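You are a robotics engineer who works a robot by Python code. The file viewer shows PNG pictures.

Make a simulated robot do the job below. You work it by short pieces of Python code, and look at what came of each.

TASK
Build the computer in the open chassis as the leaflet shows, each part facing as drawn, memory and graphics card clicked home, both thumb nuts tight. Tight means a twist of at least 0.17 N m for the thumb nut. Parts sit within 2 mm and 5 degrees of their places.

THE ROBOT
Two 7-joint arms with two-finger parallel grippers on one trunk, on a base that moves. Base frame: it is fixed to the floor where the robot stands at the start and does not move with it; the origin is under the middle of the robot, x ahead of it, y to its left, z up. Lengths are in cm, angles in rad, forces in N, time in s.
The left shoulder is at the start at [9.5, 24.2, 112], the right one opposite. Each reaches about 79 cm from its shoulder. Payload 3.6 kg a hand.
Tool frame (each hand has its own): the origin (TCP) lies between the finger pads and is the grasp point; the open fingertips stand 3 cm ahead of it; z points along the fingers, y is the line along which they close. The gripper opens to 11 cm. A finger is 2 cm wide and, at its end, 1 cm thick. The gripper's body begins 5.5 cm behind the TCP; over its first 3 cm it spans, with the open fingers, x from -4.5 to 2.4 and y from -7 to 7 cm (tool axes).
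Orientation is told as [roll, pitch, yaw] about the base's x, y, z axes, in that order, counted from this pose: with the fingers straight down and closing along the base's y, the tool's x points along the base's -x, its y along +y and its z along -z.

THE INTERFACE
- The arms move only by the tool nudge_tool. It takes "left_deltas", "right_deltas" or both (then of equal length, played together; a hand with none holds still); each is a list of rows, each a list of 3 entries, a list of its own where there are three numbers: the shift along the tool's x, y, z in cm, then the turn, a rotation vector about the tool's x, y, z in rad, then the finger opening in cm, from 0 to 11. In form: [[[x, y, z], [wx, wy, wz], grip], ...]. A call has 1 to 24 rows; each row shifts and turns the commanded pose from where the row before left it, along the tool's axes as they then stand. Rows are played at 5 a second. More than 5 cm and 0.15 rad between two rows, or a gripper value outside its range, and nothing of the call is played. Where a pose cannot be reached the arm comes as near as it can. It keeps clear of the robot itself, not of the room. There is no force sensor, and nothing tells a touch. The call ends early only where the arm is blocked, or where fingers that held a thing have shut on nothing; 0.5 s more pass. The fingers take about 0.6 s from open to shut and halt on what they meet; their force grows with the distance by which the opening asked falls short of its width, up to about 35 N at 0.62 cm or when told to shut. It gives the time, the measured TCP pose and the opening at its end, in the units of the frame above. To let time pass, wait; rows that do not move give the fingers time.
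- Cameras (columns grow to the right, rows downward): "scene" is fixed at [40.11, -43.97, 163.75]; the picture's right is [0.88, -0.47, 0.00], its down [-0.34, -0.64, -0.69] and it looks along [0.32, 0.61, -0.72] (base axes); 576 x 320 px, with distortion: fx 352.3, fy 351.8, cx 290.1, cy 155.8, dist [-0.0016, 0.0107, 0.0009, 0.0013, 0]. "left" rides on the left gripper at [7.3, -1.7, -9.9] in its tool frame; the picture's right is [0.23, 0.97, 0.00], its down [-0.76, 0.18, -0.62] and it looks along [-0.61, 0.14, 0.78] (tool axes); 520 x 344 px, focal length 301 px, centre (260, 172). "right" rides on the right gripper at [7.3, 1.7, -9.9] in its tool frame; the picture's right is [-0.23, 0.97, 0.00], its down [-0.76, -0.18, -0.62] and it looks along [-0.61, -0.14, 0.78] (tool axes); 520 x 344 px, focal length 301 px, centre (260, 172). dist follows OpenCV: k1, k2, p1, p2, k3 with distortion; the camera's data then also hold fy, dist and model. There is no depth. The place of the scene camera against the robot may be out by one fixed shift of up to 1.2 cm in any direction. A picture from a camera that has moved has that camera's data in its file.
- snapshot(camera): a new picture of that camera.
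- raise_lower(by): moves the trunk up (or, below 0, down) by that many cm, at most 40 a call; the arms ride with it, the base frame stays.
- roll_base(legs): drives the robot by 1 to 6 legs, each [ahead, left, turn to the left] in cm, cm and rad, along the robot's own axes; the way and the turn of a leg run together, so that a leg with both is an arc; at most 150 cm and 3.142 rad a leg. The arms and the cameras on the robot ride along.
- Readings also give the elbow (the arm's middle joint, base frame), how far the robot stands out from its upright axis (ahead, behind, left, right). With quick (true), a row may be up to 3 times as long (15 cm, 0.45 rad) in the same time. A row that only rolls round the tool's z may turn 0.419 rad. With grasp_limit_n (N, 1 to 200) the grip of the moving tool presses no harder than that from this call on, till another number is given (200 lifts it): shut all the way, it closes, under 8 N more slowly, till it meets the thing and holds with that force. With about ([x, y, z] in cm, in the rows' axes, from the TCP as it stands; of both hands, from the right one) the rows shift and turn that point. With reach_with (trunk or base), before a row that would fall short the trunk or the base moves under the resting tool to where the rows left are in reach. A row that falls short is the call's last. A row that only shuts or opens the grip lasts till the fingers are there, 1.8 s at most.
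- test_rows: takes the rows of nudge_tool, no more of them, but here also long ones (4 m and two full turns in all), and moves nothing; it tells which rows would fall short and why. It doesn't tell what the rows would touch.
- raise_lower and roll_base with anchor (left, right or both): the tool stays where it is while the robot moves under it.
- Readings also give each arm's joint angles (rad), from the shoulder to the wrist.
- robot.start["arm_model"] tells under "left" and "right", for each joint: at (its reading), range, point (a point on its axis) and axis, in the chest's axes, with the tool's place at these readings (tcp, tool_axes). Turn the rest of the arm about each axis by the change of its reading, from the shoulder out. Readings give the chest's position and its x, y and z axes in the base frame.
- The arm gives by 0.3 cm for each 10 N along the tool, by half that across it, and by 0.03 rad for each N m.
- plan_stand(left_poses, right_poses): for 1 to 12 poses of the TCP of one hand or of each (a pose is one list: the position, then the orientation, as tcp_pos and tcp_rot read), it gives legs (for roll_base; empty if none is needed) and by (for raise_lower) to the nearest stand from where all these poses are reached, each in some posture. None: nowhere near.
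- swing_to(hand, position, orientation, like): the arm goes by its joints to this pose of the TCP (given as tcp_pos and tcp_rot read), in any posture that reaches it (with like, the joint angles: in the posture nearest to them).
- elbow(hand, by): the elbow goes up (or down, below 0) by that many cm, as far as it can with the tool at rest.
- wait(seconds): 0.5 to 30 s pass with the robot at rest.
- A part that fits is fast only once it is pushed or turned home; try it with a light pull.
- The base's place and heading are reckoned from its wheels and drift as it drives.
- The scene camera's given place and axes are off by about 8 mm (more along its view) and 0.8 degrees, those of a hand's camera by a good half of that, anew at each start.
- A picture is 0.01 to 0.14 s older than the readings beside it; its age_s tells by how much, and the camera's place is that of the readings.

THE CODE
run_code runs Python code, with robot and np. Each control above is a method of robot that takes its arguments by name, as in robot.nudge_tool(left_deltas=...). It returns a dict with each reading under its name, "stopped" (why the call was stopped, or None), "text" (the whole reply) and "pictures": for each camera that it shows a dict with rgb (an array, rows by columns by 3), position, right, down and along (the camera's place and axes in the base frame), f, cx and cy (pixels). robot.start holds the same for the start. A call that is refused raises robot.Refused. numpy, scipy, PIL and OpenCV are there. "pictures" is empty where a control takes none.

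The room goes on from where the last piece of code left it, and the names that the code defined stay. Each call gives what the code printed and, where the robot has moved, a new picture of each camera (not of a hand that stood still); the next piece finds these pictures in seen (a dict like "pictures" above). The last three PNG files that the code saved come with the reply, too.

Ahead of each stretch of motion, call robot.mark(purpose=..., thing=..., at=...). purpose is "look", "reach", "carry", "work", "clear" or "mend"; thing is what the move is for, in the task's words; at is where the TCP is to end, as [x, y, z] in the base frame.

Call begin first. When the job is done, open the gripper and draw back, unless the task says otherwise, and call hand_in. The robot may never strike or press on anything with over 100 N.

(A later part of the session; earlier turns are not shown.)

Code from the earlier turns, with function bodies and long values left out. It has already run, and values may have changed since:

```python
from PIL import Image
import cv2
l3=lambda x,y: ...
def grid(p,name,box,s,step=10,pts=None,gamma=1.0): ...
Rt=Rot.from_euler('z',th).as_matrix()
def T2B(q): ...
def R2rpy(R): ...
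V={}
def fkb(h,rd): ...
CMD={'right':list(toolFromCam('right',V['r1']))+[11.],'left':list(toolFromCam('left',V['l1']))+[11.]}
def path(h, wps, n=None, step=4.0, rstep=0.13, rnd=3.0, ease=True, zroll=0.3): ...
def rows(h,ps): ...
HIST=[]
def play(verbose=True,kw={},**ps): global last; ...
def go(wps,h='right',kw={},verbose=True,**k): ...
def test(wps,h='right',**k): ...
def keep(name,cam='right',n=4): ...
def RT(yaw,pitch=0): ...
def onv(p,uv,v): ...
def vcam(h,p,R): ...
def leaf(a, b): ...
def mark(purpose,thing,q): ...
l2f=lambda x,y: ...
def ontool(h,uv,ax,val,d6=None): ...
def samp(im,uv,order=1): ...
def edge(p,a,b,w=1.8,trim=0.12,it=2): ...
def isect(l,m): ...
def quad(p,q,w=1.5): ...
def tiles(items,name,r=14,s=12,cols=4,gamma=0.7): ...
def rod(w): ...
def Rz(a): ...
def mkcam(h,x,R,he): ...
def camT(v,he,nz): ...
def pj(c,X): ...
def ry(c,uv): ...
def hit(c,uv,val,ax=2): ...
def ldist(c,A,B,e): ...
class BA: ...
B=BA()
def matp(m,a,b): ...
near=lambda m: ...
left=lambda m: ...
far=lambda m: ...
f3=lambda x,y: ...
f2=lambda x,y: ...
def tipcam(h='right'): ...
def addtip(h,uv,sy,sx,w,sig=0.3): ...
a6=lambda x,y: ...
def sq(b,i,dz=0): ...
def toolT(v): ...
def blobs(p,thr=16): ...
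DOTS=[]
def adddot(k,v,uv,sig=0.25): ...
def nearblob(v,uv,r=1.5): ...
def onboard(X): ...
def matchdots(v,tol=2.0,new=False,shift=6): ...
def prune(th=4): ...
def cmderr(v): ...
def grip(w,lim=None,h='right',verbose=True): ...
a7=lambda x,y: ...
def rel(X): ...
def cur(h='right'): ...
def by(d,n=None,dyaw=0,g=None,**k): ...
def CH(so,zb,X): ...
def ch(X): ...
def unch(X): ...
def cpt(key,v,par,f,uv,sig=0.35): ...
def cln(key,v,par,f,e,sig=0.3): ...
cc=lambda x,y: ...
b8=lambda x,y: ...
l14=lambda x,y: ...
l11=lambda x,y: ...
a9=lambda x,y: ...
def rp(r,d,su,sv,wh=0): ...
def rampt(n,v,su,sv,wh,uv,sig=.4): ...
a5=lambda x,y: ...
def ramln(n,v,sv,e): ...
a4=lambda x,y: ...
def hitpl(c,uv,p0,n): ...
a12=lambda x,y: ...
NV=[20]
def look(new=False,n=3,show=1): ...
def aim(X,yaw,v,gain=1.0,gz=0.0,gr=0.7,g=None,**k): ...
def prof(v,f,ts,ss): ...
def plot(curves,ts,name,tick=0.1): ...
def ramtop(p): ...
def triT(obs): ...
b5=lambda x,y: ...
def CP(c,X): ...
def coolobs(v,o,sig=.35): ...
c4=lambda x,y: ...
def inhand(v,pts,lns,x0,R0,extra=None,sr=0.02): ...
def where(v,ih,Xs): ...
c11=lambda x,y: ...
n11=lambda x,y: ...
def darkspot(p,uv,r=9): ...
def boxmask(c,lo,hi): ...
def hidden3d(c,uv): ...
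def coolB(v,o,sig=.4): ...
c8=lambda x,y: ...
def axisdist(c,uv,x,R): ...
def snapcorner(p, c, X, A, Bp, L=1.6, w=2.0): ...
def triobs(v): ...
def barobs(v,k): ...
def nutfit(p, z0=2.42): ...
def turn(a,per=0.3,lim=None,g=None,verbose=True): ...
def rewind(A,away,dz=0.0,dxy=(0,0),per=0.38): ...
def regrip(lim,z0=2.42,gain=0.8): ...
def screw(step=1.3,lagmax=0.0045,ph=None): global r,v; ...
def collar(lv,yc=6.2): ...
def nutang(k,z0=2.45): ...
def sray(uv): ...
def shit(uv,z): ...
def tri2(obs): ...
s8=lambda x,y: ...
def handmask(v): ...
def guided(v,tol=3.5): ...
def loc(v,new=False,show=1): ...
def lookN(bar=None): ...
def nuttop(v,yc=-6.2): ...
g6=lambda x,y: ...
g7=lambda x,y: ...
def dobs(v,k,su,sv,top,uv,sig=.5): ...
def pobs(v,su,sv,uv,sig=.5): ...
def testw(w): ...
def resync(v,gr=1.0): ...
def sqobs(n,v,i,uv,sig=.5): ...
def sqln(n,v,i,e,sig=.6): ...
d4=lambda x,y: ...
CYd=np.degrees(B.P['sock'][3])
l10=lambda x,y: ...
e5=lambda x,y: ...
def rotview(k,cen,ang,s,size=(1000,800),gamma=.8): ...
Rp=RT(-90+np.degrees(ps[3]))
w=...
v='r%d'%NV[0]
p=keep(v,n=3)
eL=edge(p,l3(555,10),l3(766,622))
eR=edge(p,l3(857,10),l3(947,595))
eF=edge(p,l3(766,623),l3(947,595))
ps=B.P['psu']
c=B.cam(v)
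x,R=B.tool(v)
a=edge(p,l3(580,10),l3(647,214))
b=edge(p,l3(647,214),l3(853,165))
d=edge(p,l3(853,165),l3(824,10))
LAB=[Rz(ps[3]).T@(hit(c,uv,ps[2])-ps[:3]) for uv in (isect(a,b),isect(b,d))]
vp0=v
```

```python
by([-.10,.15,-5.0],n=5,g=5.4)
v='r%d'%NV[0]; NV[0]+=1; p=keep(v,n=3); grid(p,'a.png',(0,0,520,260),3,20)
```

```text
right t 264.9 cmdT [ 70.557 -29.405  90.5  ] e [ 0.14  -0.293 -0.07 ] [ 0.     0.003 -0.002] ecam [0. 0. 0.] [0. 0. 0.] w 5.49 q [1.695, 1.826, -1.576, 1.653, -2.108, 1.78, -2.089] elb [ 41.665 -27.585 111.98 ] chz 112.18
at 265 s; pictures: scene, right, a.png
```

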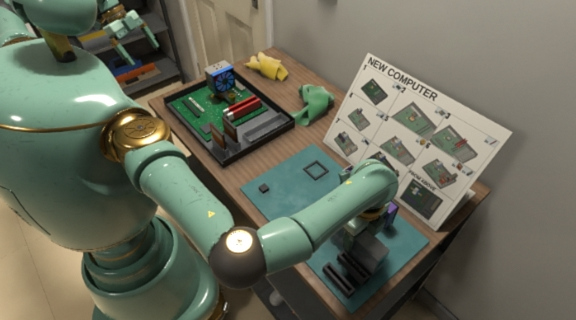

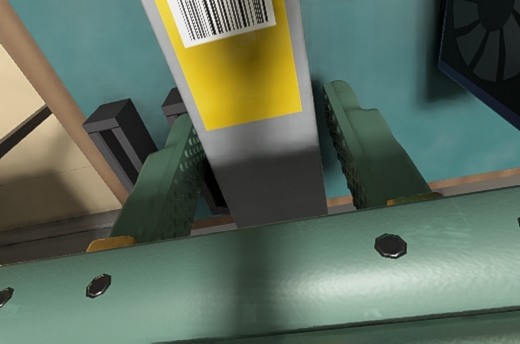

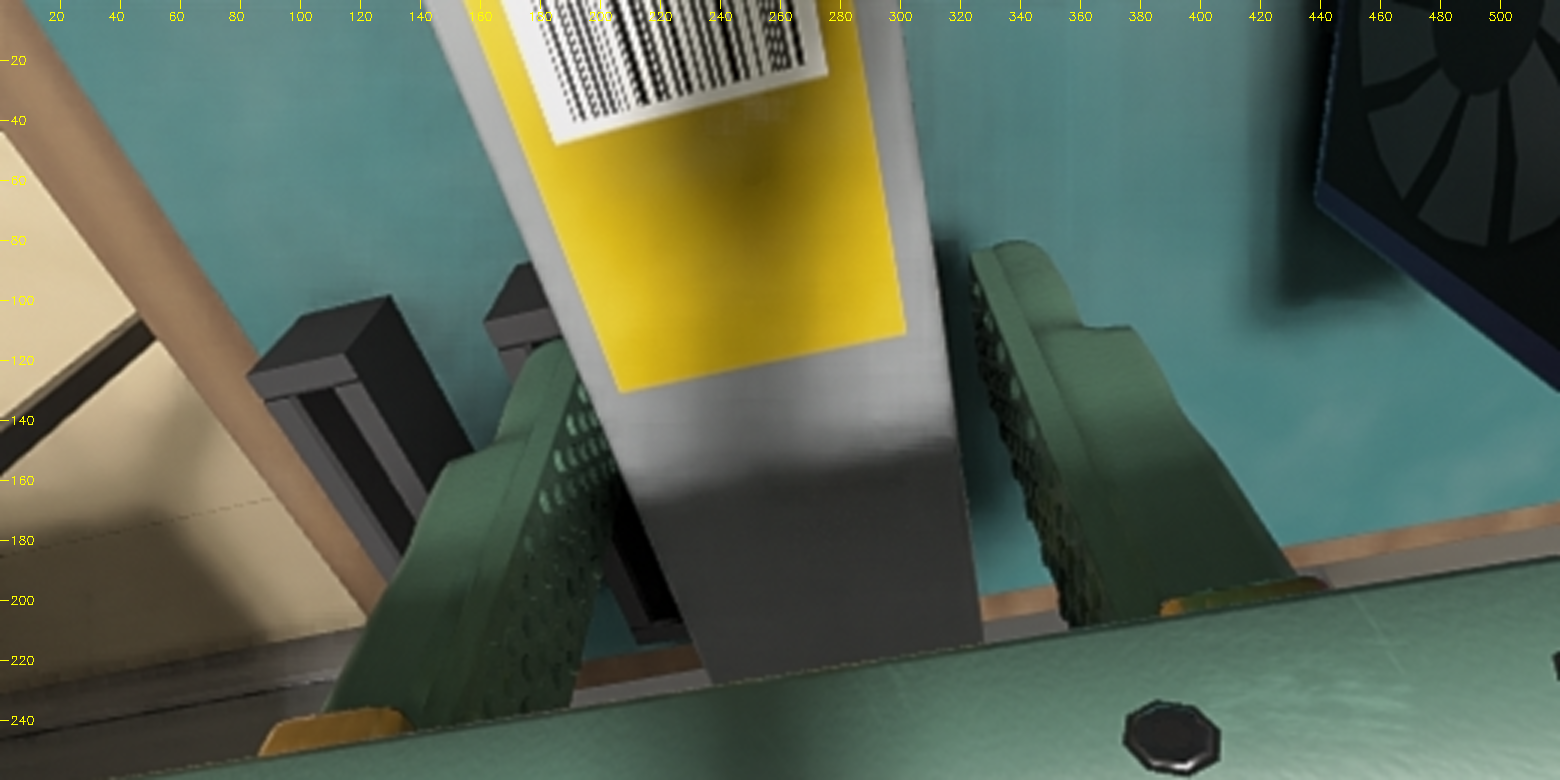

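```python
def labobs(v,k):
    B.fpt('lab0',v,['psu','lab'],lambda b,l:b[:3]+Rz(b[3])@[l[0],l[2],0],k[0],.3); B.fpt('lab1',v,['psu','lab'],lambda b,l:b[:3]+Rz(b[3])@[l[1],l[2],0],k[1],.3)
B.par('lab',np.array([-1.66,1.61,1.76]))
labobs(vp0,(isect(a,b),isect(b,d)))
def labmeas(p):
    a=edge(p,l3(468,10),l3(621,392),3); b=edge(p,l3(621,392),l3(907,333),3); d=edge(p,l3(907,333),l3(856,10),3)
    eL=edge(p,l3(430,10),l3(570,340),3); eR=edge(p,l3(899,10),l3(930,230),3)
    return (isect(a,b),isect(b,d)),eL,eR
k,eL,eR=labmeas(p); labobs(v,k)
eL=edge(p,l3(430,10),l3(710,680)); eR=edge(p,l3(899,10),l3(984,640))
sqln('psu',v,3,eL,.4); sqln('psu',v,1,eR,.4)
B.pt('hold_a',vp0,l3(447,200)); B.pt('hold_a',v,l3(390,295)); B.pt('hold_b',vp0,l3(530,209)); B.pt('hold_b',v,l3(484,320))
B.solve(show=0,it=4); ps=B.P['psu']; x,R=B.tool(v); print(x,np.degrees(R2rpy(R)),ps,B.P['lab'],cmderr(v)); vp1=v
if abs(x[0]-ps[0])<.2: grip(0)
v='r%d'%NV[0]; NV[0]+=1; p=keep(v,n=3); print(k,labmeas(p)[0])
pb=B.P['pbay']; tg=ch([pb[0],pb[1],0]); print(pb,tg); tg[2]=94.6
R0=RT(CYd)
w=[(T2B(cur()+[0,0,6.5]),None),(T2B([72,-14,97.5]),RT(-80)),(T2B([tg[0],6,97.5]),RT(-10)),(T2B([tg[0],tg[1],97.2]),R0),(T2B(tg),R0)]
test(w,rnd=1.5,step=3.2)
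```

```text
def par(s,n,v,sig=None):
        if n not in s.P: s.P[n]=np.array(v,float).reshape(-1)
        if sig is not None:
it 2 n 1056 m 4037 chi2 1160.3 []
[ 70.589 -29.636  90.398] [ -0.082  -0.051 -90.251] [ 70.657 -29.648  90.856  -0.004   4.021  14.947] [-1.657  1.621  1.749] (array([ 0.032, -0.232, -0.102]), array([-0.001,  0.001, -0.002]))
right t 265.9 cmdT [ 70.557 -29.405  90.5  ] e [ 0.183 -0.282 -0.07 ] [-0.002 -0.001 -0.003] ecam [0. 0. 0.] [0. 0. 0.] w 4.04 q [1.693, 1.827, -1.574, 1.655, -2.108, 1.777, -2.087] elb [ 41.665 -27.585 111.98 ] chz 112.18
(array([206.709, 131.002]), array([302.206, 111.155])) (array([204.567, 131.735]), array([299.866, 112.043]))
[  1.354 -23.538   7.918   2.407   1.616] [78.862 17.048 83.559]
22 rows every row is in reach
at 266 s; pictures: scene, right
```

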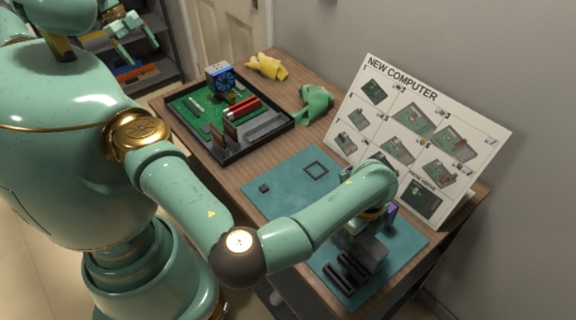

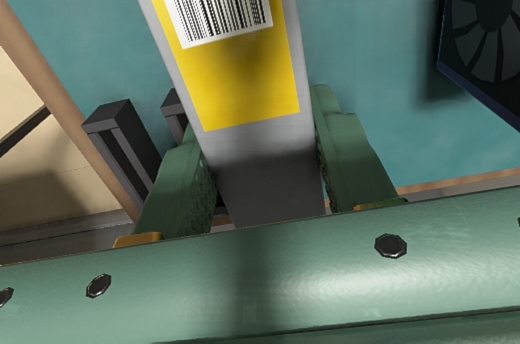

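```python
vp2=v
mark('carry','power supply',[tg[0],tg[1],90.3])
w[-1]=(T2B([tg[0],tg[1],94.3]),R0)
go(w,rnd=1.5,step=3.2)
v='r%d'%NV[0]; NV[0]+=1; p=keep(v,n=3); print(labmeas(p)[0]); grid(p,'a.png',(0,0,520,260),3,20)
pl=keep('l20','left',3); grid(pl,'b.png',(130,140,270,230),9,10,gamma=.7)
```

```text
right t 270.7 cmdT [78.862 17.048 94.3  ] e [ 0.179 -0.287 -0.09 ] [ 0.002 -0.002 -0.004] ecam [0. 0. 0.] [0. 0. 0.] w 4.04 q [1.728, 0.754, -1.449, 1.859, -2.271, 2.039, -2.524] elb [ 68.598 -10.381 110.72 ] chz 112.23
(array([204.476, 131.724]), array([299.951, 112.037]))
at 271 s; pictures: scene, right, a.png, b.png
```

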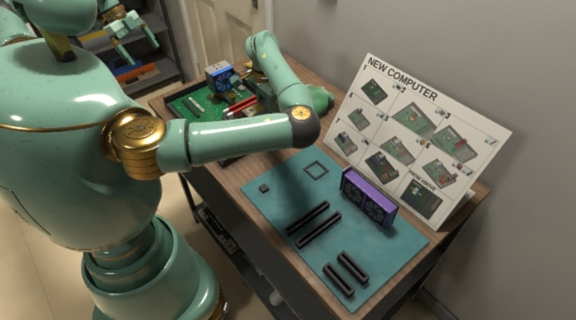

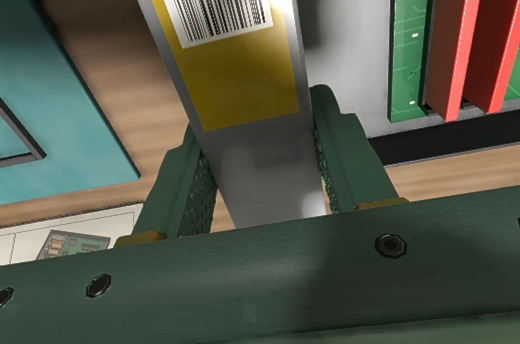

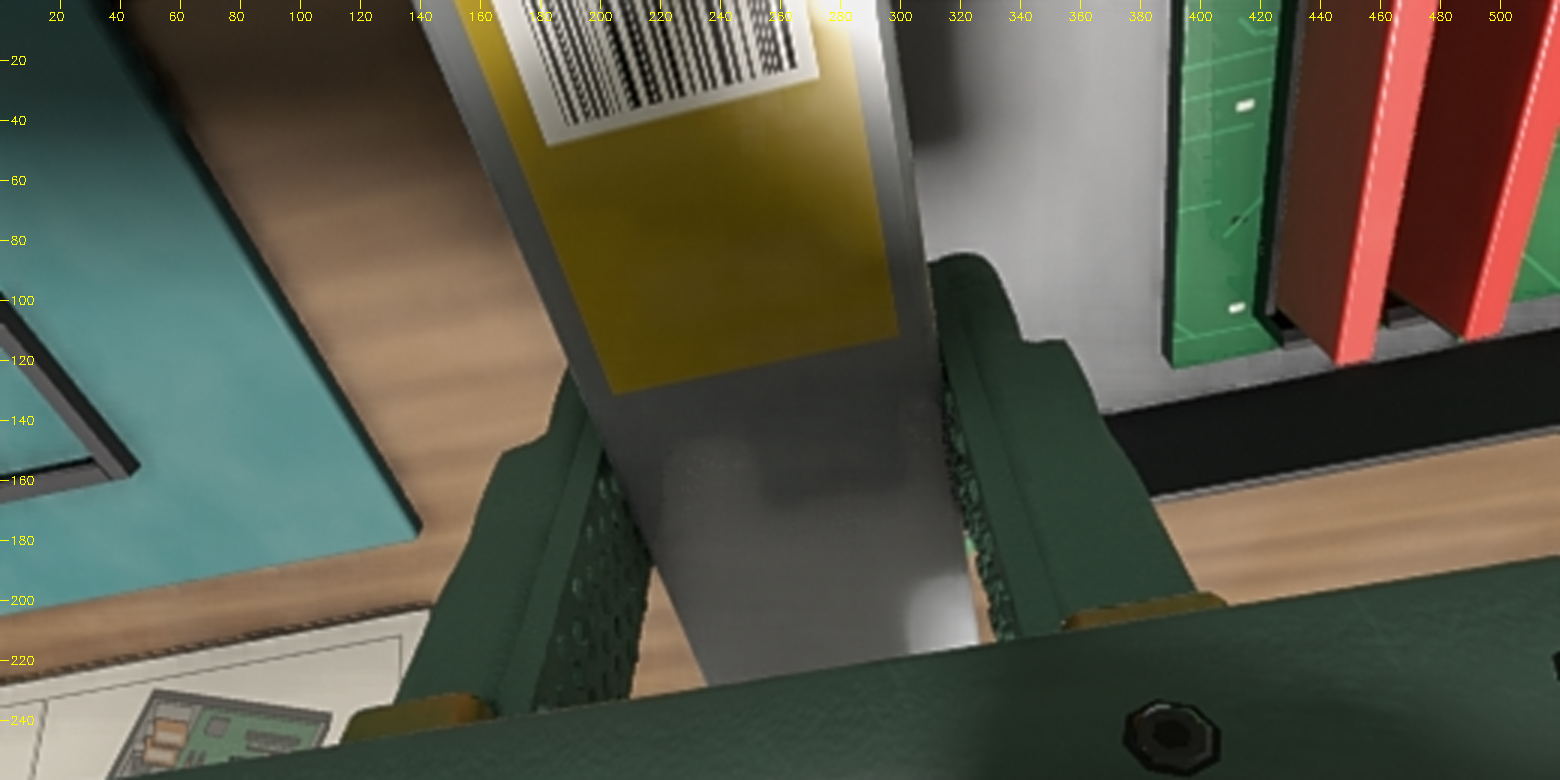

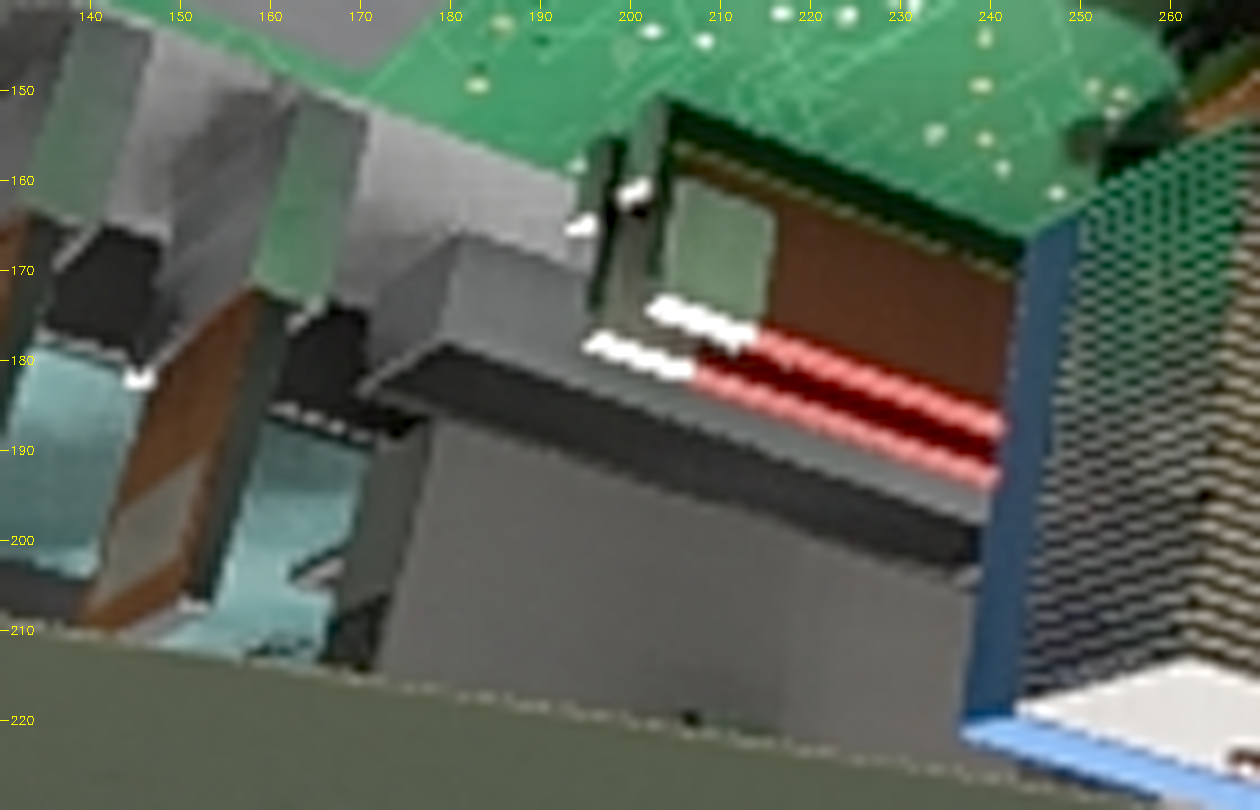

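```python
print([(k,np.round(B.P[k],2).tolist()) for k in B.P if not re.match(r'^(d\d+|.*[rl]\d+)$',k)] if 're' in globals() else list(B.P))
B.pt('tmp_mat',v,l3(417,537)) if False else None
```

```text
['heright', 'nr4', 'cpu0', 'nr5', 'cpu1', 'cpu2', 'cpu3', 'mat', 'nr1', 'fanNR', 'Ln1', 'nr2', 'Ln2', 'nr3', 'lf0', 'lf1', 'lf2', 'lf3', 'lf4', 'lf5', 'lf6', 'lf7', 'ram2w', 'ram2x', 'nut1', 'holeR', 'holeL', 'tip', 'nr6', 'blk', 'cpuB', 'zb', 'heleft', 'nl1', 'd0', 'nl2', 'd1', 'd2', 'd3', 'd4', 'd5', 'd6', 'sock', 'cap0', 'cap1', 'cap2', 'studR', 'studL', 'd7', 'd8', 'd9', 'd10', 'd11', 'd12', 'd13', 'd14', 'd15', 'd16', 'd17', 'd18', 'd19', 'd20', 'd21', 'd22', 'd23', 'd24', 'd25', 'd26', 'd27', 'd28', 'd29', 'd30', 'd31', 'd32', 'd33', 'd34', 'd35', 'd36', 'd37', 'd38', 'd39', 'd40', 'd41', 'd42', 'd43', 'd44', 'd45', 'd46', 'd47', 'd48', 'd49', 'd50', 'd51', 'd52', 'd53', 'd54', 'd55', 'd56', 'd57', 'd58', 'd59', 'd60', 'd61', 'd62', 'd63', 'd64', 'd65', 'd66', 'd67', 'd68', 'd69', 'nr7', 'cpuC', 'nr8', 'nr9', 'nr11', 'd70', 'd71', 'd72', 'd73', 'd74', 'd75', 'd76', 'd77', 'd78', 'd79', 'd80', 'd81', 'nr12', 'd82', 'd83', 'd84', 'd85', 'd86', 'd87', 'd88', 'd89', 'nr13', 'nr14', 'nr15', 'd90', 'd91', 'd92', 'd93', 'd94', 'd95', 'd96', 'd97', 'd98', 'd99', 'd100', 'd101', 'd102', 'd103', 'nr10', 'd104', 'd105', 'd106', 'd107', 'slot', 'ramd', 'ram1', 'ram2', 'nr16', 'nr17', 'nr19', 'nl6', 'nr18', 'nr20', 'nr21', 'nr22', 'nr23', 'nr24', 'nr25', 'nr26', 'nr27', 'nr29', 'nl8', 'nr30', 'nr31', 'nr32', 'nr33', 'nr34', 'cool', 'coold', 'nr35', 'nr36', 'nr38', 'nl9', 'nr39', 'nl10', 'nr40', 'nr41', 'nr42', 'nr43', 'nr44', 'nl12', 'tri0', 'tri1', 'tri2', 'coolB', 'nr45', 'nl13', 'nr46', 'nr47', 'nr48', 'nr49', 'nr50', 'nr51', 'nr52', 'nr53', 'nr54', 'nr55', 'nr56', 'nr57', 'nr58',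 'nr59', 'nl15', 'nl14', 'nr60', 'nl16', 'nr61', 'nr62', 'nr63', 'nl17', 'nr64', 'nr65', 'nr66', 'nr67', 'nr68', 'nr69', 'nr70', 'nr71', 'nr72', 'nr73', 'nr74', 'nr75', 'nr76', 'nr77', 'nr78', 'nr79', 'nr80', 'nr81', 'nr82', 'nr83', 'nr84', 'dbay', 'pbay', 'nr85', 'dr2', 'dr1', 'psu', 'nr86', 'nr87', 'nr88', 'nl19', 'nr89', 'nr90', 'nr91', 'nr93', 'nr95', 'lab', 'nr96', 'hold_a', 'hold_b']
at 271 s; pictures: none, as the robot has not moved
```

```python
try: c=B.cam(v)
except Exception as e: print(e)
zb=B.P['zb'][0]
Q=[hit(c,uv,zb) for uv in (l3(1245,105),l3(1236.5,307),l3(1172,368))]; print(Q)
XY=np.array([B.P['d%d'%k] for k in DOTS]); print([(np.linalg.norm(XY-q[:2],axis=1).min()) for q in Q])
ims=[]
for k in V:
    if 'n'+k not in B.P: continue
    cc=B.cam(k); uv=pj(cc,Q[1])
    if ((Q[1]-cc[0])@cc[1])[2]>0 and 5<uv[0]<515 and 5<uv[1]<230: print(k,uv.round(),np.linalg.norm(Q[1]-cc[0]).round(),end='; ')
```

```text
[array([79.536, 26.378, 83.559]), array([84.212, 26.594, 83.559]), array([85.573, 25.167, 83.559])]
[np.float64(2.2150121657876345), np.float64(5.415431285972065), np.float64(7.387665696661837)]
r1 [388. 109.] 40.0; l1 [ 6. 34.] 53.0; l2 [261. 182.] 58.0; l6 [261. 182.] 57.0; l8 [261. 182.] 57.0; l9 [261. 182.] 57.0; l10 [261. 182.] 57.0; r44 [  7. 175.] 31.0; l12 [261. 182.] 57.0; l13 [261. 182.] 57.0; l14 [260. 182.] 57.0; r55 [ 12. 208.] 30.0; l15 [261. 182.] 58.0; l16 [261. 182.] 58.0; l17 [261. 182.] 58.0; r74 [159. 162.] 24.0; r75 [151. 165.] 23.0; r76 [152. 166.] 23.0; r77 [150. 171.] 23.0; r78 [148. 175.] 22.0; r79 [71. 67.] 20.0; r80 [70. 71.] 20.0; r81 [71. 71.] 20.0; r82 [69. 71.] 20.0; l19 [261. 182.] 57.0; r98 [412. 102.] 25.0;
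at 271 s; pictures: none, as the robot has not moved
```

```python
print(B.P['slot'],B.P['ramd'])
Q=[hit(c,uv,zb+3.3) for uv in (l3(1336,367),l3(1373,361),l3(1462,341),l3(1501,335))]; print([unch(q) for q in Q])
it=[]
for k in V:
    if 'n'+k not in B.P or k[0]=='l' or int(k[1:])<32: continue
    cc=B.cam(k); uv=pj(cc,(Q[1]+Q[2])/2)
    if ((Q[1]-cc[0])@cc[1])[2]>0 and 5<uv[0]<515 and 5<uv[1]<230: print(k,uv.round(),end='; '); it.append((V[k],[uv]+[pj(cc,q) for q in Q]))
tiles(it,'a.png',r=36,s=5,cols=4)
```

```text
[ -6.688 -11.    -13.198  13.436   0.802   0.755   1.569  -0.592   0.585  -7.001   1.843] [12.71   0.684  1.876]
[array([  6.749, -13.323,   3.3  ]), array([  6.778, -12.598,   3.3  ]), array([  6.708, -10.91 ,   3.3  ]), array([  6.745, -10.171,   3.3  ])]
r44 [  7. 202.]; r74 [180. 191.]; r75 [171. 196.]; r76 [173. 197.]; r77 [171. 204.]; r78 [170. 209.]; r79 [ 84. 124.]; r80 [ 83. 128.]; r81 [ 83. 128.]; r82 [ 82. 128.]; r98 [472. 117.];
at 271 s; pictures: a.png
```

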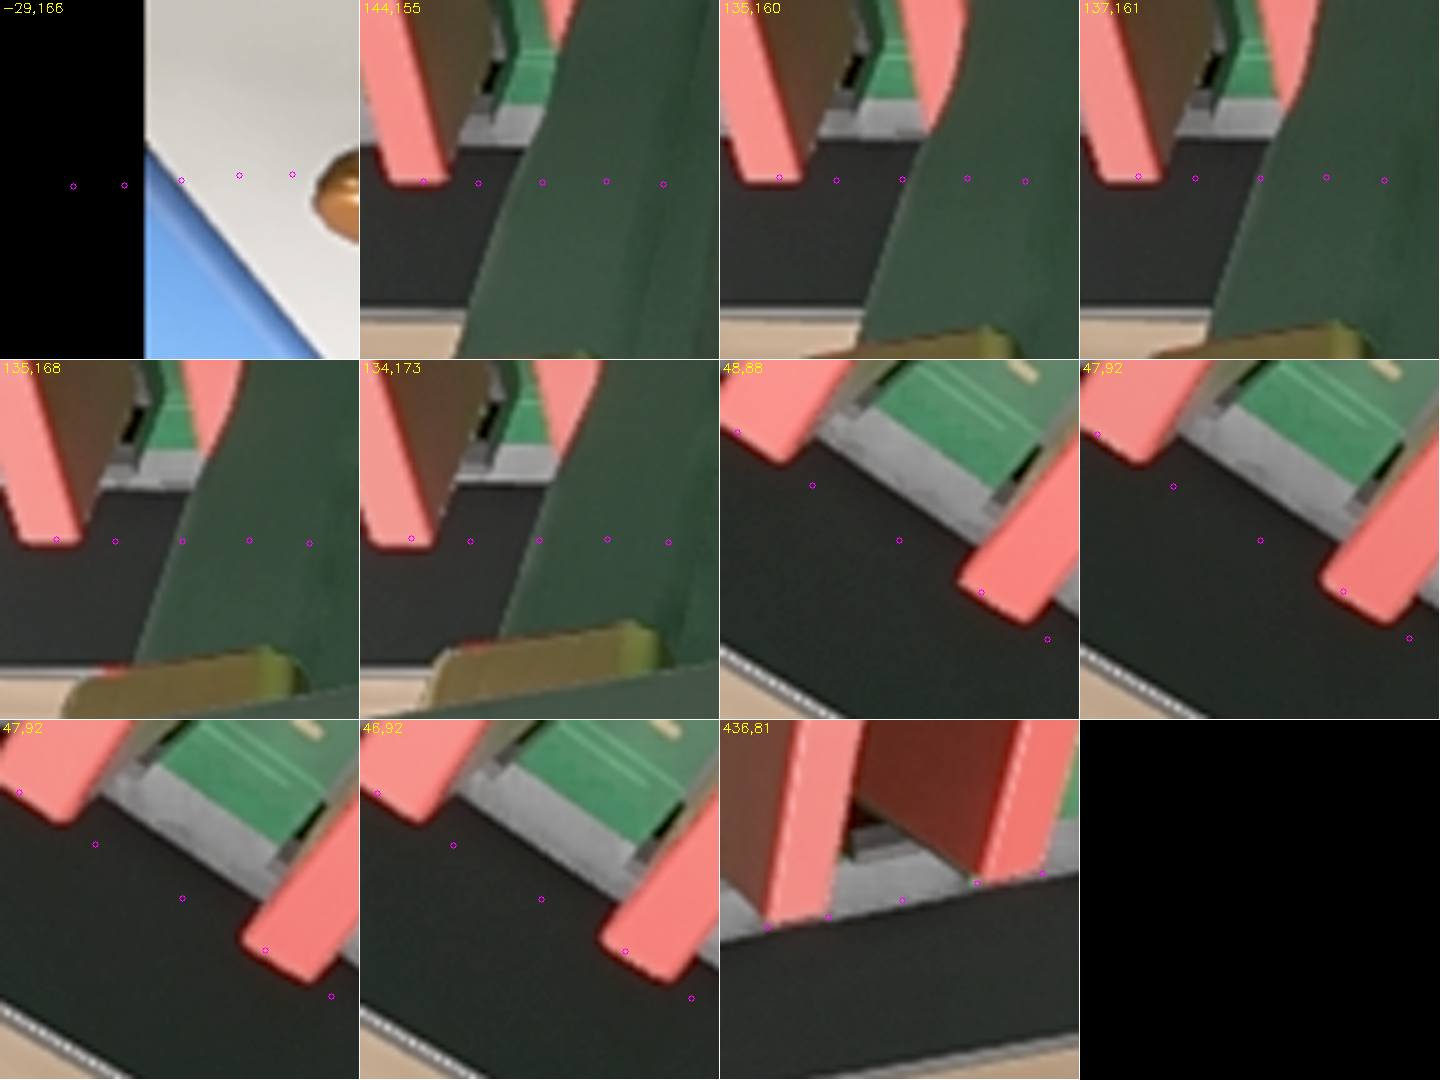

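```python
B.par('rtop',[6.385,6.385,-11.0,-13.198,3.8],[.05,.05,.03,.03,.3])
def robs(v,k,uv): cpt('rt%d'%k,v,'rtop',lambda m:[m[k],m[2+k],m[4]],uv,.4)
robs('r74',0,(144+58/5,155+185/5)); robs('r78',0,(134+45/5,173+187/5)); robs('r79',1,(48+270/5,88+244/5)); robs('r82',1,(46+273/5,92+244/5))
robs(v,1,l3(1354.5,364)); robs(v,0,l3(1481.5,338))
loc('l20',show=0); print(B.P['rtop'],cmderr(v))
lb=B.P['lab']; k,eL,eR=labmeas(p)
# PSU frame = table axes at pick (origin top centre)
x1,R1_=B.tool(vp1); Rps=Rz(ps[3]); x0=R1_.T@(ps[:3]-x1); R0_=R1_.T@Rps; print(x0)
eL=edge(p,l3(422,10),l3(560,340),2); eR=edge(p,l3(891,10),l3(924,230),2)
ihp=inhand(v,[([lb[0],lb[2],0],k[0],.3),([lb[1],lb[2],0],k[1],.3)],[([[-2.01,0,0],[-2.01,5,0]],eL,.4),([[2.01,0,0],[2.01,5,0]],eR,.5)],x0,R0_,sr=0.004)
Xs=[[0,0,-8.03],[0,7.47,-8.03],[0,-7.47,-8.03]]; print(where(v,ihp,Xs),B.P['pbay'])
cl=B.cam('l20'); x,R=B.tool(v); pb=B.P['pbay']
pts=[pj(cl,x+R@(ihp[0]+ihp[1]@[sx*2.01,sy*7.47,z])) for sx in(-1,1) for sy in(-1,0,1) for z in (-8.03,-6,-4)]+[pj(cl,ch([pb[0]+su*pb[2],pb[1]+sv*pb[3],z])) for su in(-1,0) for sv in(-1,1) for z in(pb[4],-.86)]
grid(pl,'b.png',(130,140,270,230),9,10,gamma=.7,pts=pts)
```

```text
l20 blobs 43 matched 41 shift [-0.096  0.404]
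it 3 n 1073 m 4148 chi2 50488.4 []
l20 tool [60.05  61.081 99.849] rpy deg [  0.131 -27.752 -64.172] err [ 0.05   0.081 -0.151] [ 0.005  0.    -0.002]
[  6.298   6.479 -11.078 -12.954   3.834] (array([ 0.187, -0.256, -0.158]), array([ 0.003, -0.002, -0.003]))
[-0.01   0.071 -0.48 ]
in hand [-0.007  0.003 -0.508 -0.001  0.002 -0.002] res [ 0.3  0.1  0.3 -0.3 -0.9  1.4  0.2  0.3 -0.2  0.4 -0.4  0.  -0.5 -0.2]
[[  1.509 -23.775   3.054]
 [ -5.961 -23.752   3.058]
 [  8.978 -23.799   3.05 ]] [  1.321 -23.557   7.916   2.409   1.623]
at 271 s; pictures: b.png
```

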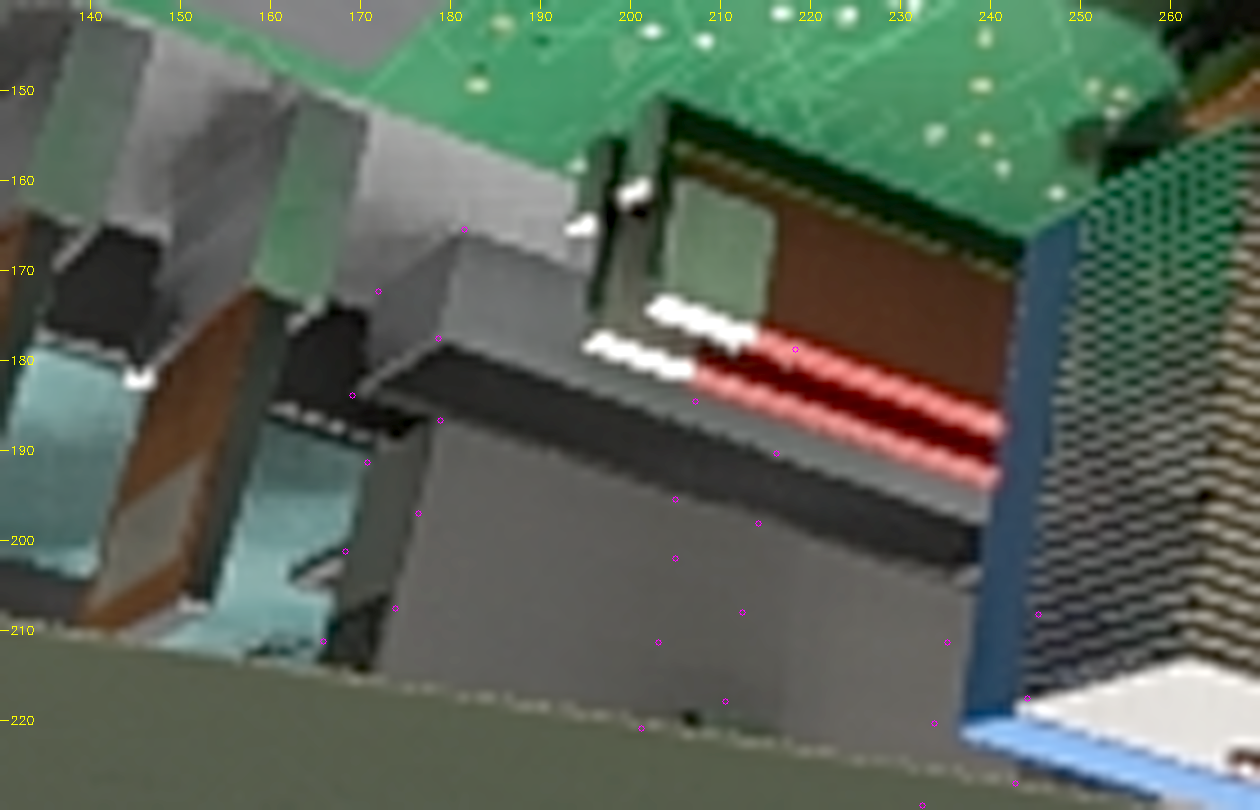

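```python
for k_ in [k_ for k_ in B.B if k_.startswith('rt0') or k_.startswith('rt1')]: print(k_); del B.B[k_]
robs('r74',1,(144+58/5,155+185/5)); robs('r78',1,(134+45/5,173+187/5)); robs('r79',0,(48+270/5,88+244/5)); robs('r82',0,(46+273/5,92+244/5))
robs(v,1,l3(1354.5,364)); robs(v,0,l3(1481.5,338))
B.solve(show=1,it=6); print(B.P['rtop'],cmderr(v))
print(where(v,ihp,Xs),B.P['pbay'],[k_ for k_ in B.B if k_.startswith('pb')])
cl=B.cam('l20'); x,R=B.tool(v); pb=B.P['pbay']
pts=[pj(cl,x+R@(ihp[0]+ihp[1]@[sx*2.01,sy*7.47,z])) for sx in(-1,1) for sy in(-1,0,1) for z in (-8.03,-6,-4)]+[pj(cl,ch([pb[0]+su*pb[2],pb[1]+sv*pb[3],z])) for su in(-1,0) for sv in(-1,1) for z in(pb[4],-.86)]
grid(pl,'b.png',(150,155,220,220),16,10,gamma=.7,pts=pts)
```

```text
rt0@r74
rt0@r78
rt1@r79
rt1@r82
rt1@r98
rt0@r98
it 5 n 1073 m 4148 chi2 1216.3 [('prior rtop', 4.9)]
[  6.373   6.403 -10.852 -13.207   3.765] (array([ 0.158, -0.27 , -0.163]), array([ 0.003, -0.002, -0.003]))
[[  1.484 -23.785   3.051]
 [ -5.986 -23.765   3.056]
 [  8.954 -23.805   3.045]] [  1.329 -23.553   7.916   2.409   1.621] ['pb-11@r15', 'pb-1-1@r15', 'pb1-1@r10', 'pb1-1@r1', 'pb11@r1', 'pb-11@r11', 'pb-11@r88', 'pb-1-1@r88', 'pbl@r88', 'pb-11@r89', 'pb-1-1@r89', 'pb-11@r90', 'pb-1-1@r90', 'pb-11@r93', 'pb-1-1@r93']
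at 271 s; pictures: b.png
```

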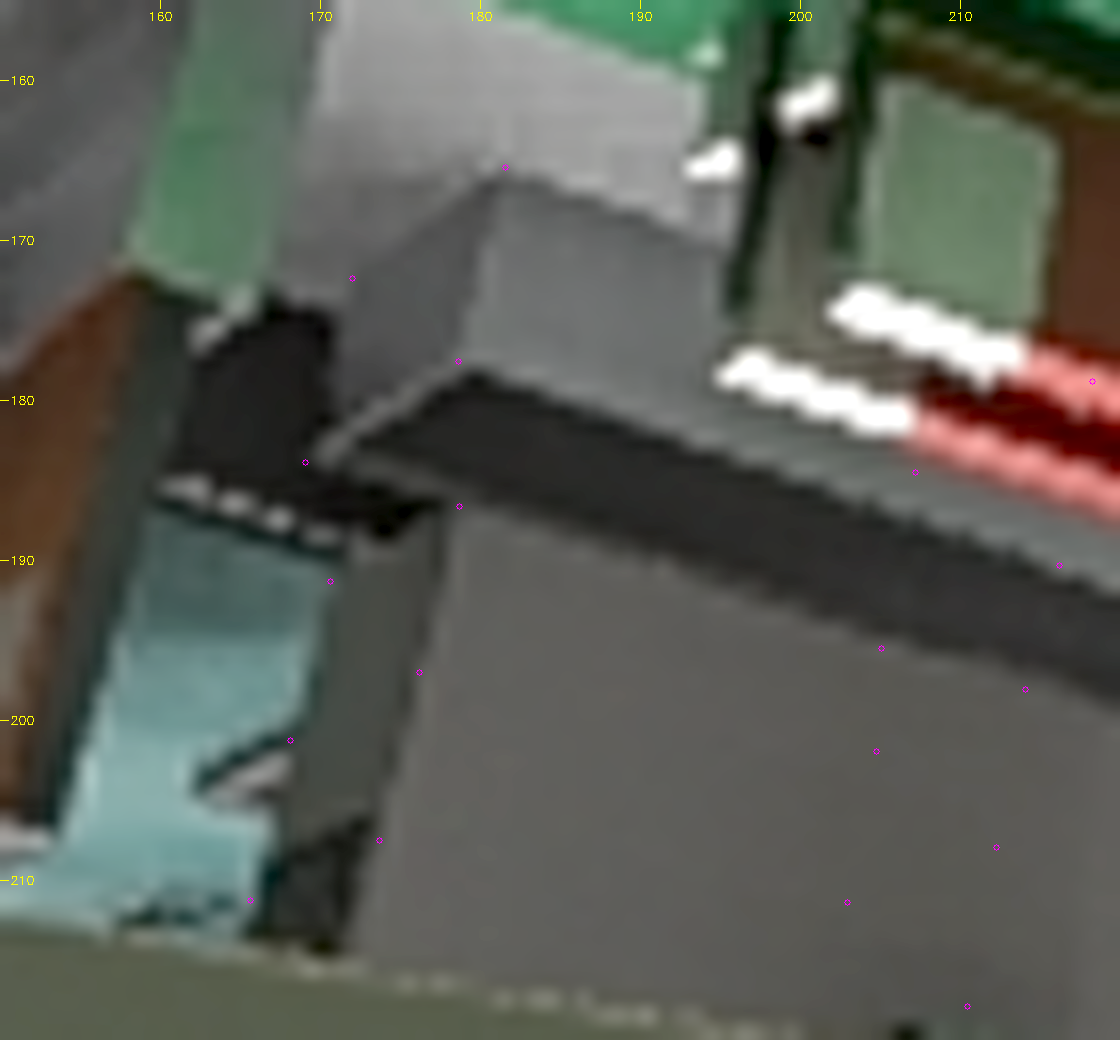

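```python
by([-.07,.16,-1.05],n=3,dyaw=0.002)
v='r%d'%NV[0]; NV[0]+=1; p=keep(v,n=3); grid(p,'a.png',(400,70,520,160),10,10)
pl=keep('l21','left',3); grid(pl,'b.png',(150,155,220,220),16,10,gamma=.7)
grid(V['r98'],'c.png',(400,70,520,160),10,10)
```

```text
right t 271.5 cmdT [78.792 17.208 93.25 ] e [ 0.23  -0.188 -0.13 ] [0.001 0.001 0.001] ecam [0. 0. 0.] [0. 0. 0.] w 4.04 q [1.707, 0.75, -1.456, 1.861, -2.278, 2.018, -2.519] elb [ 68.407  -9.965 110.1  ] chz 112.23
at 272 s; pictures: scene, right, a.png, b.png, c.png
```

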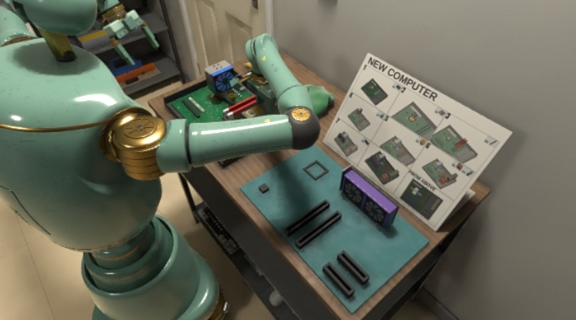

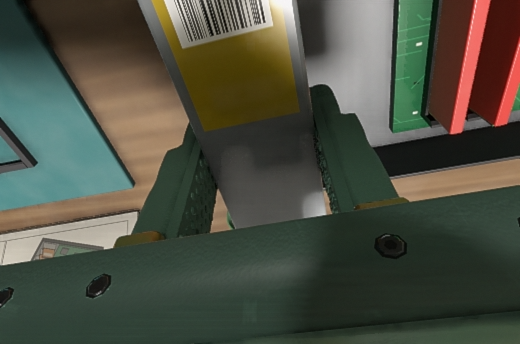

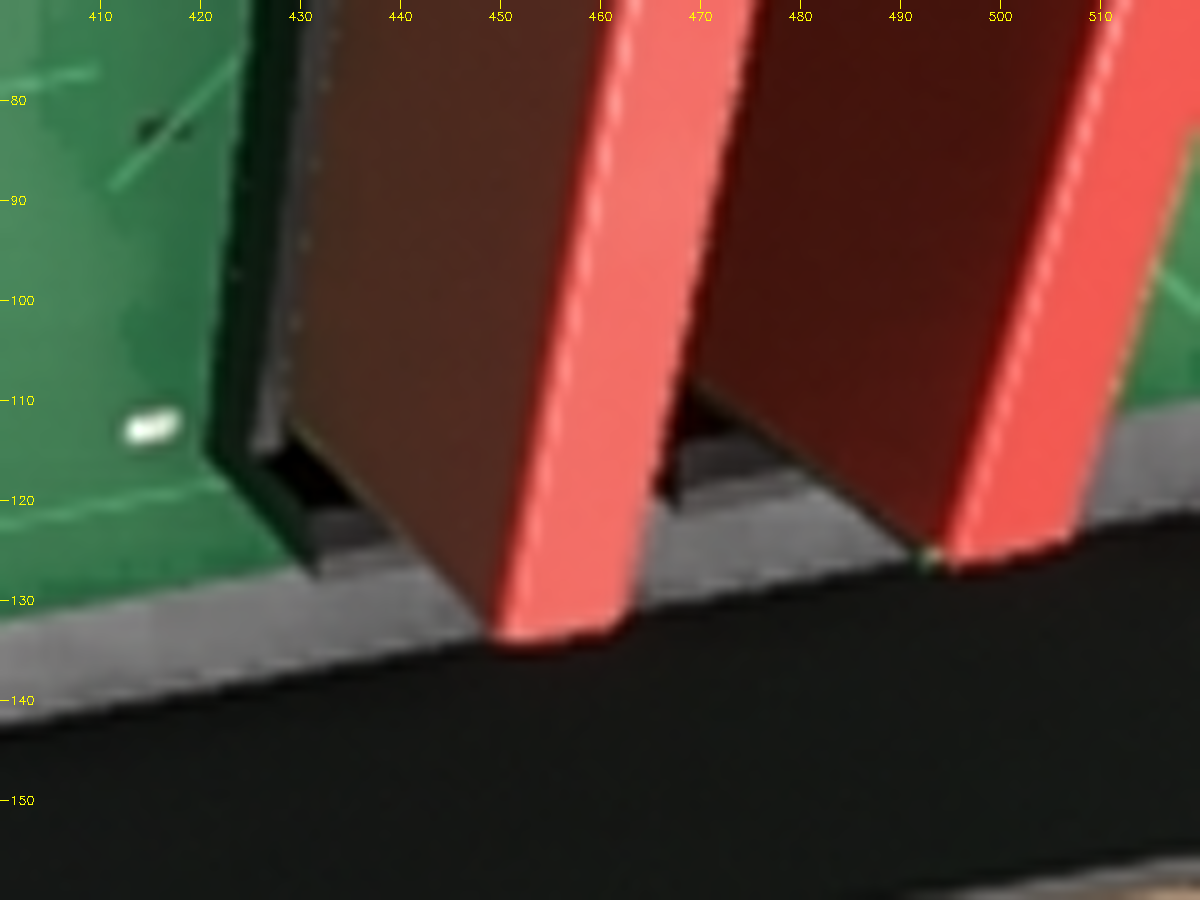

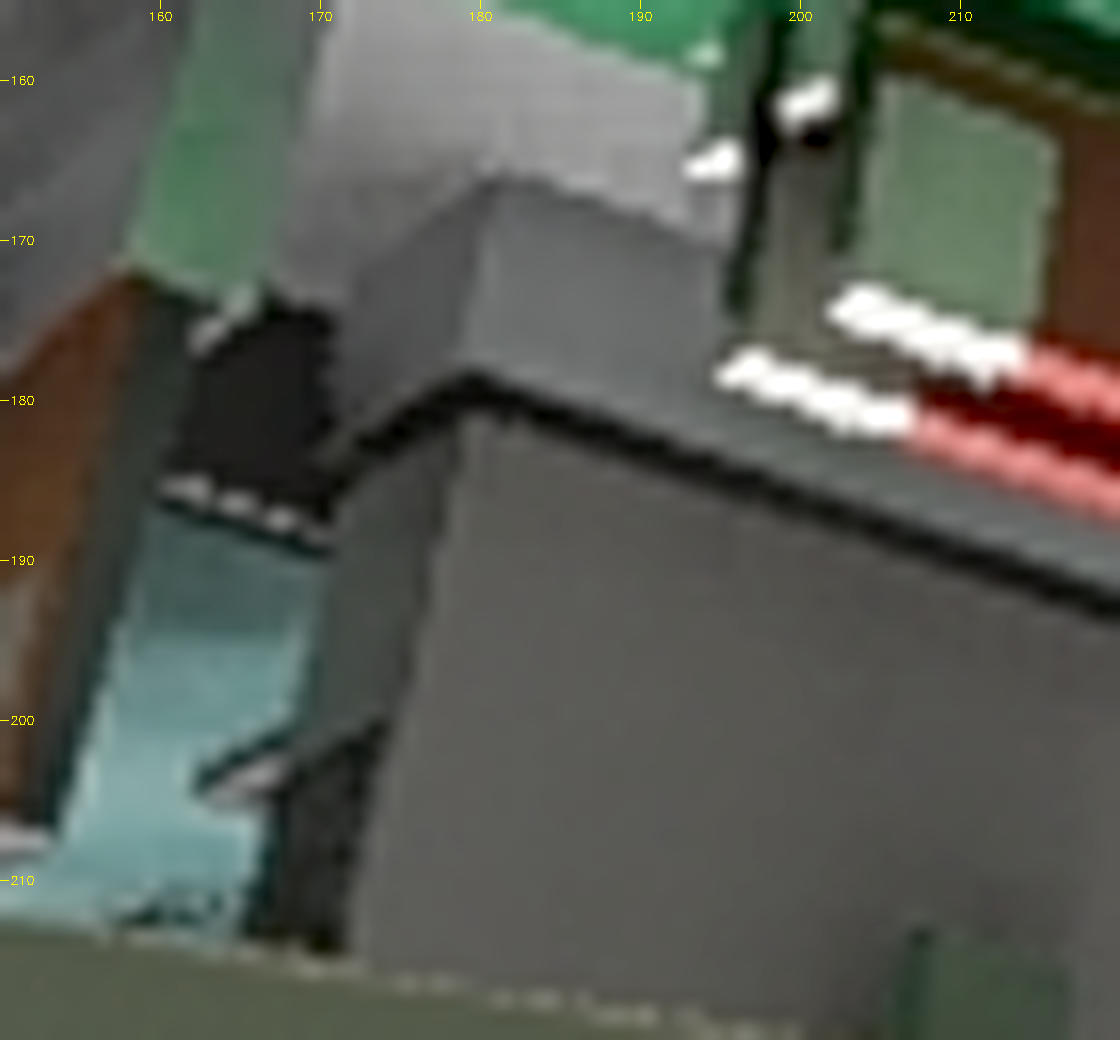

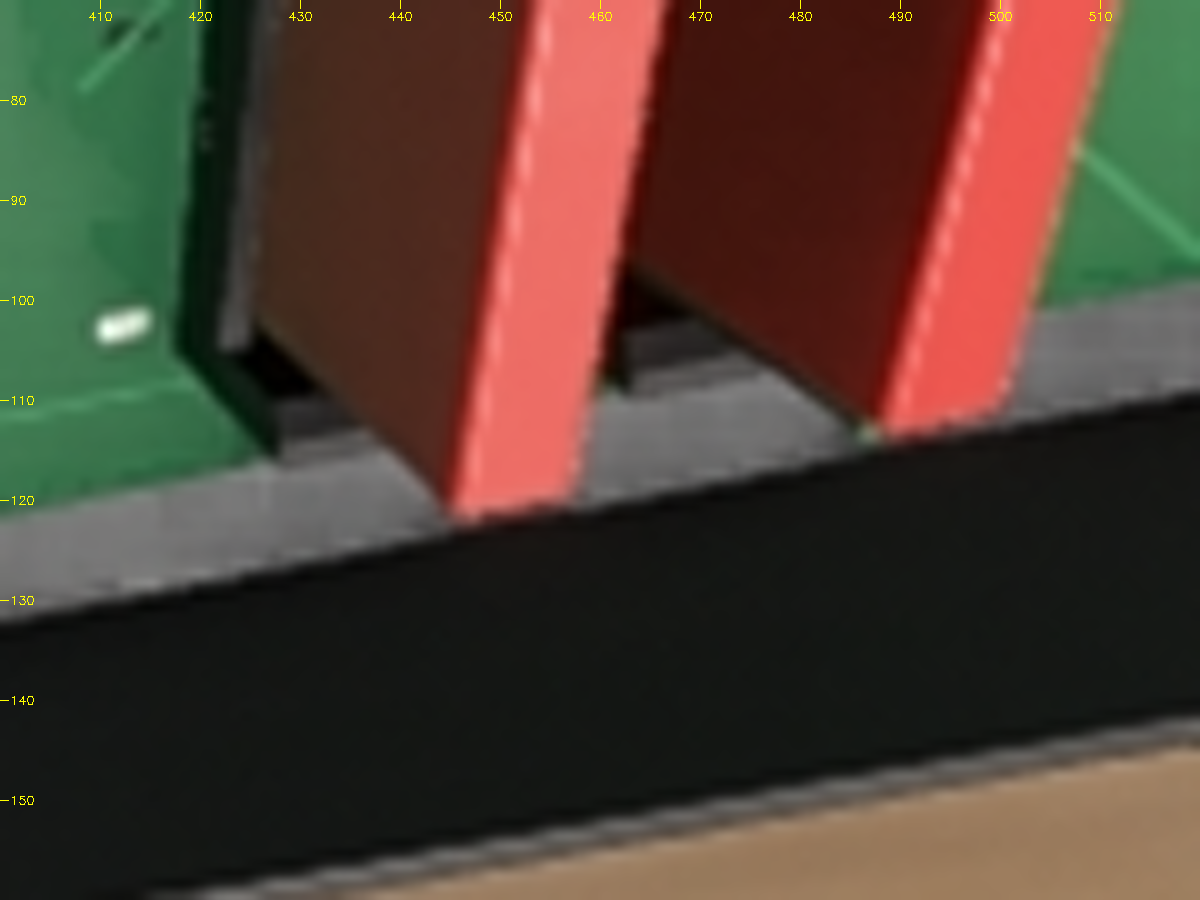

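```python
f10=lambda x,y:(400+x/10,70+y/10)
B.par('rtop',[6.385,6.385,-11.0,-13.198,3.8],[.05,.05,.15,.1,.3])
robs('r98',1,f10(512,516)); robs('r98',0,f10(940,426)); robs(v,1,f10(559,640)); robs(v,0,f10(1008,556))
B.pt('bdB','r98',f10(124,326)); B.pt('bdB',v,f10(152,427)); B.par('bdB',[84.2,26.6,zb],[5,5,.02])
loc('l21',show=0); print(B.P['rtop'],cmderr(v))
print(where(v,ihp,Xs),B.P['pbay'])
cl=B.cam('l21'); x,R=B.tool(v); pb=B.P['pbay']
pts=[pj(cl,x+R@(ihp[0]+ihp[1]@[sx*2.01,sy*7.47,z])) for sx in(-1,1) for sy in(-1,0,1) for z in (-8.03,-6,-4)]+[pj(cl,ch([pb[0]+su*pb[2],pb[1]+sv*pb[3],z])) for su in(-1,0) for sv in(-1,1) for z in(pb[4],-.86)]
grid(pl,'b.png',(150,155,220,220),16,10,gamma=.7,pts=pts)
```

```text
l21 blobs 44 matched 41 shift [0.183 0.646]
it 3 n 1088 m 4253 chi2 1228.8 []
it 2 n 1088 m 4251 chi2 1206.3 []
l21 tool [60.035 61.092 99.837] rpy deg [  0.126 -27.785 -64.134] err [ 0.035  0.092 -0.163] [ 0.004 -0.    -0.001]
[  6.384   6.418 -10.794 -13.188   3.758] (array([ 0.165, -0.213, -0.161]), array([0.   , 0.002, 0.003]))
[[  1.41  -23.569   2.001]
 [ -6.059 -23.618   2.034]
 [  8.88  -23.521   1.968]] [  1.347 -23.538   7.917   2.407   1.615]
at 272 s; pictures: b.png
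```

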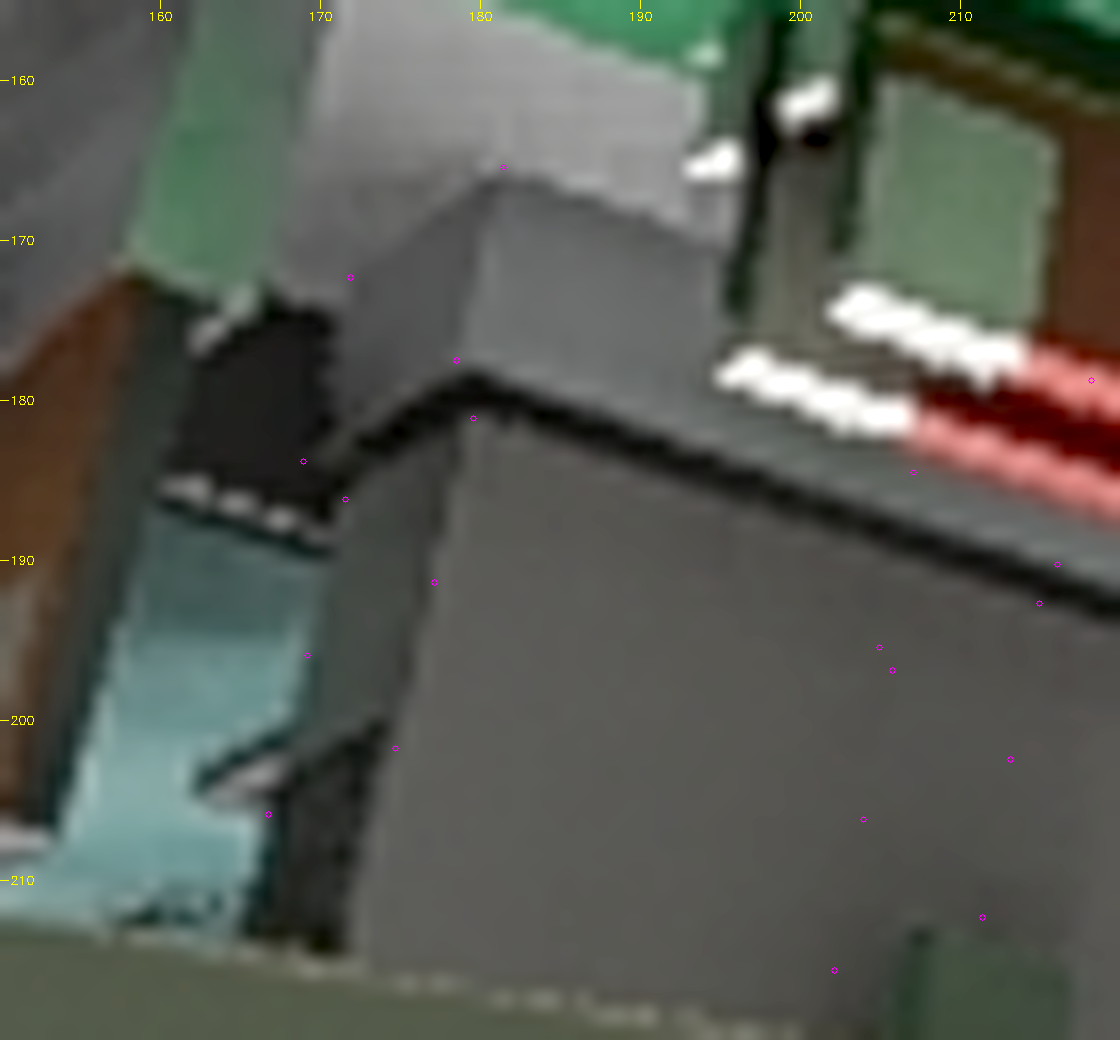

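```python
by([-.01,.01,-1.3],n=3,dyaw=-0.002)
if (Rt.T@HIST[-1][2])[2]<0.2: by([0,0,89.9-cur()[2]],n=5)
v='r%d'%NV[0]; NV[0]+=1; p=keep(v,n=3); grid(p,'a.png',(400,100,520,190),10,10); print(labmeas(p)[0])
pl=keep('l22','left',3); grid(pl,'b.png',(150,155,220,220),16,10,gamma=.7)
```

```text
right t 272.4 cmdT [78.782 17.218 91.95 ] e [-0.032 -0.183 -0.43 ] [0.002 0.009 0.001] ecam [0. 0. 0.] [0. 0. 0.] w 4.04 q [1.681, 0.747, -1.463, 1.854, -2.285, 1.993, -2.508] elb [ 68.727  -9.897 109.53 ] chz 112.15
right t 273.8 cmdT [78.782 17.218 89.9  ] e [ 0.076 -0.154  0.35 ] [-0.002  0.001 -0.001] ecam [0. 0. 0.] [0. 0. 0.] w 4.04 q [1.649, 0.745, -1.475, 1.852, -2.304, 1.958, -2.489] elb [ 68.244 -10.166 108.8  ] chz 112.12
(array([204.504, 131.53 ]), array([299.982, 111.791]))
at 274 s; pictures: scene, right, a.png, b.png
```

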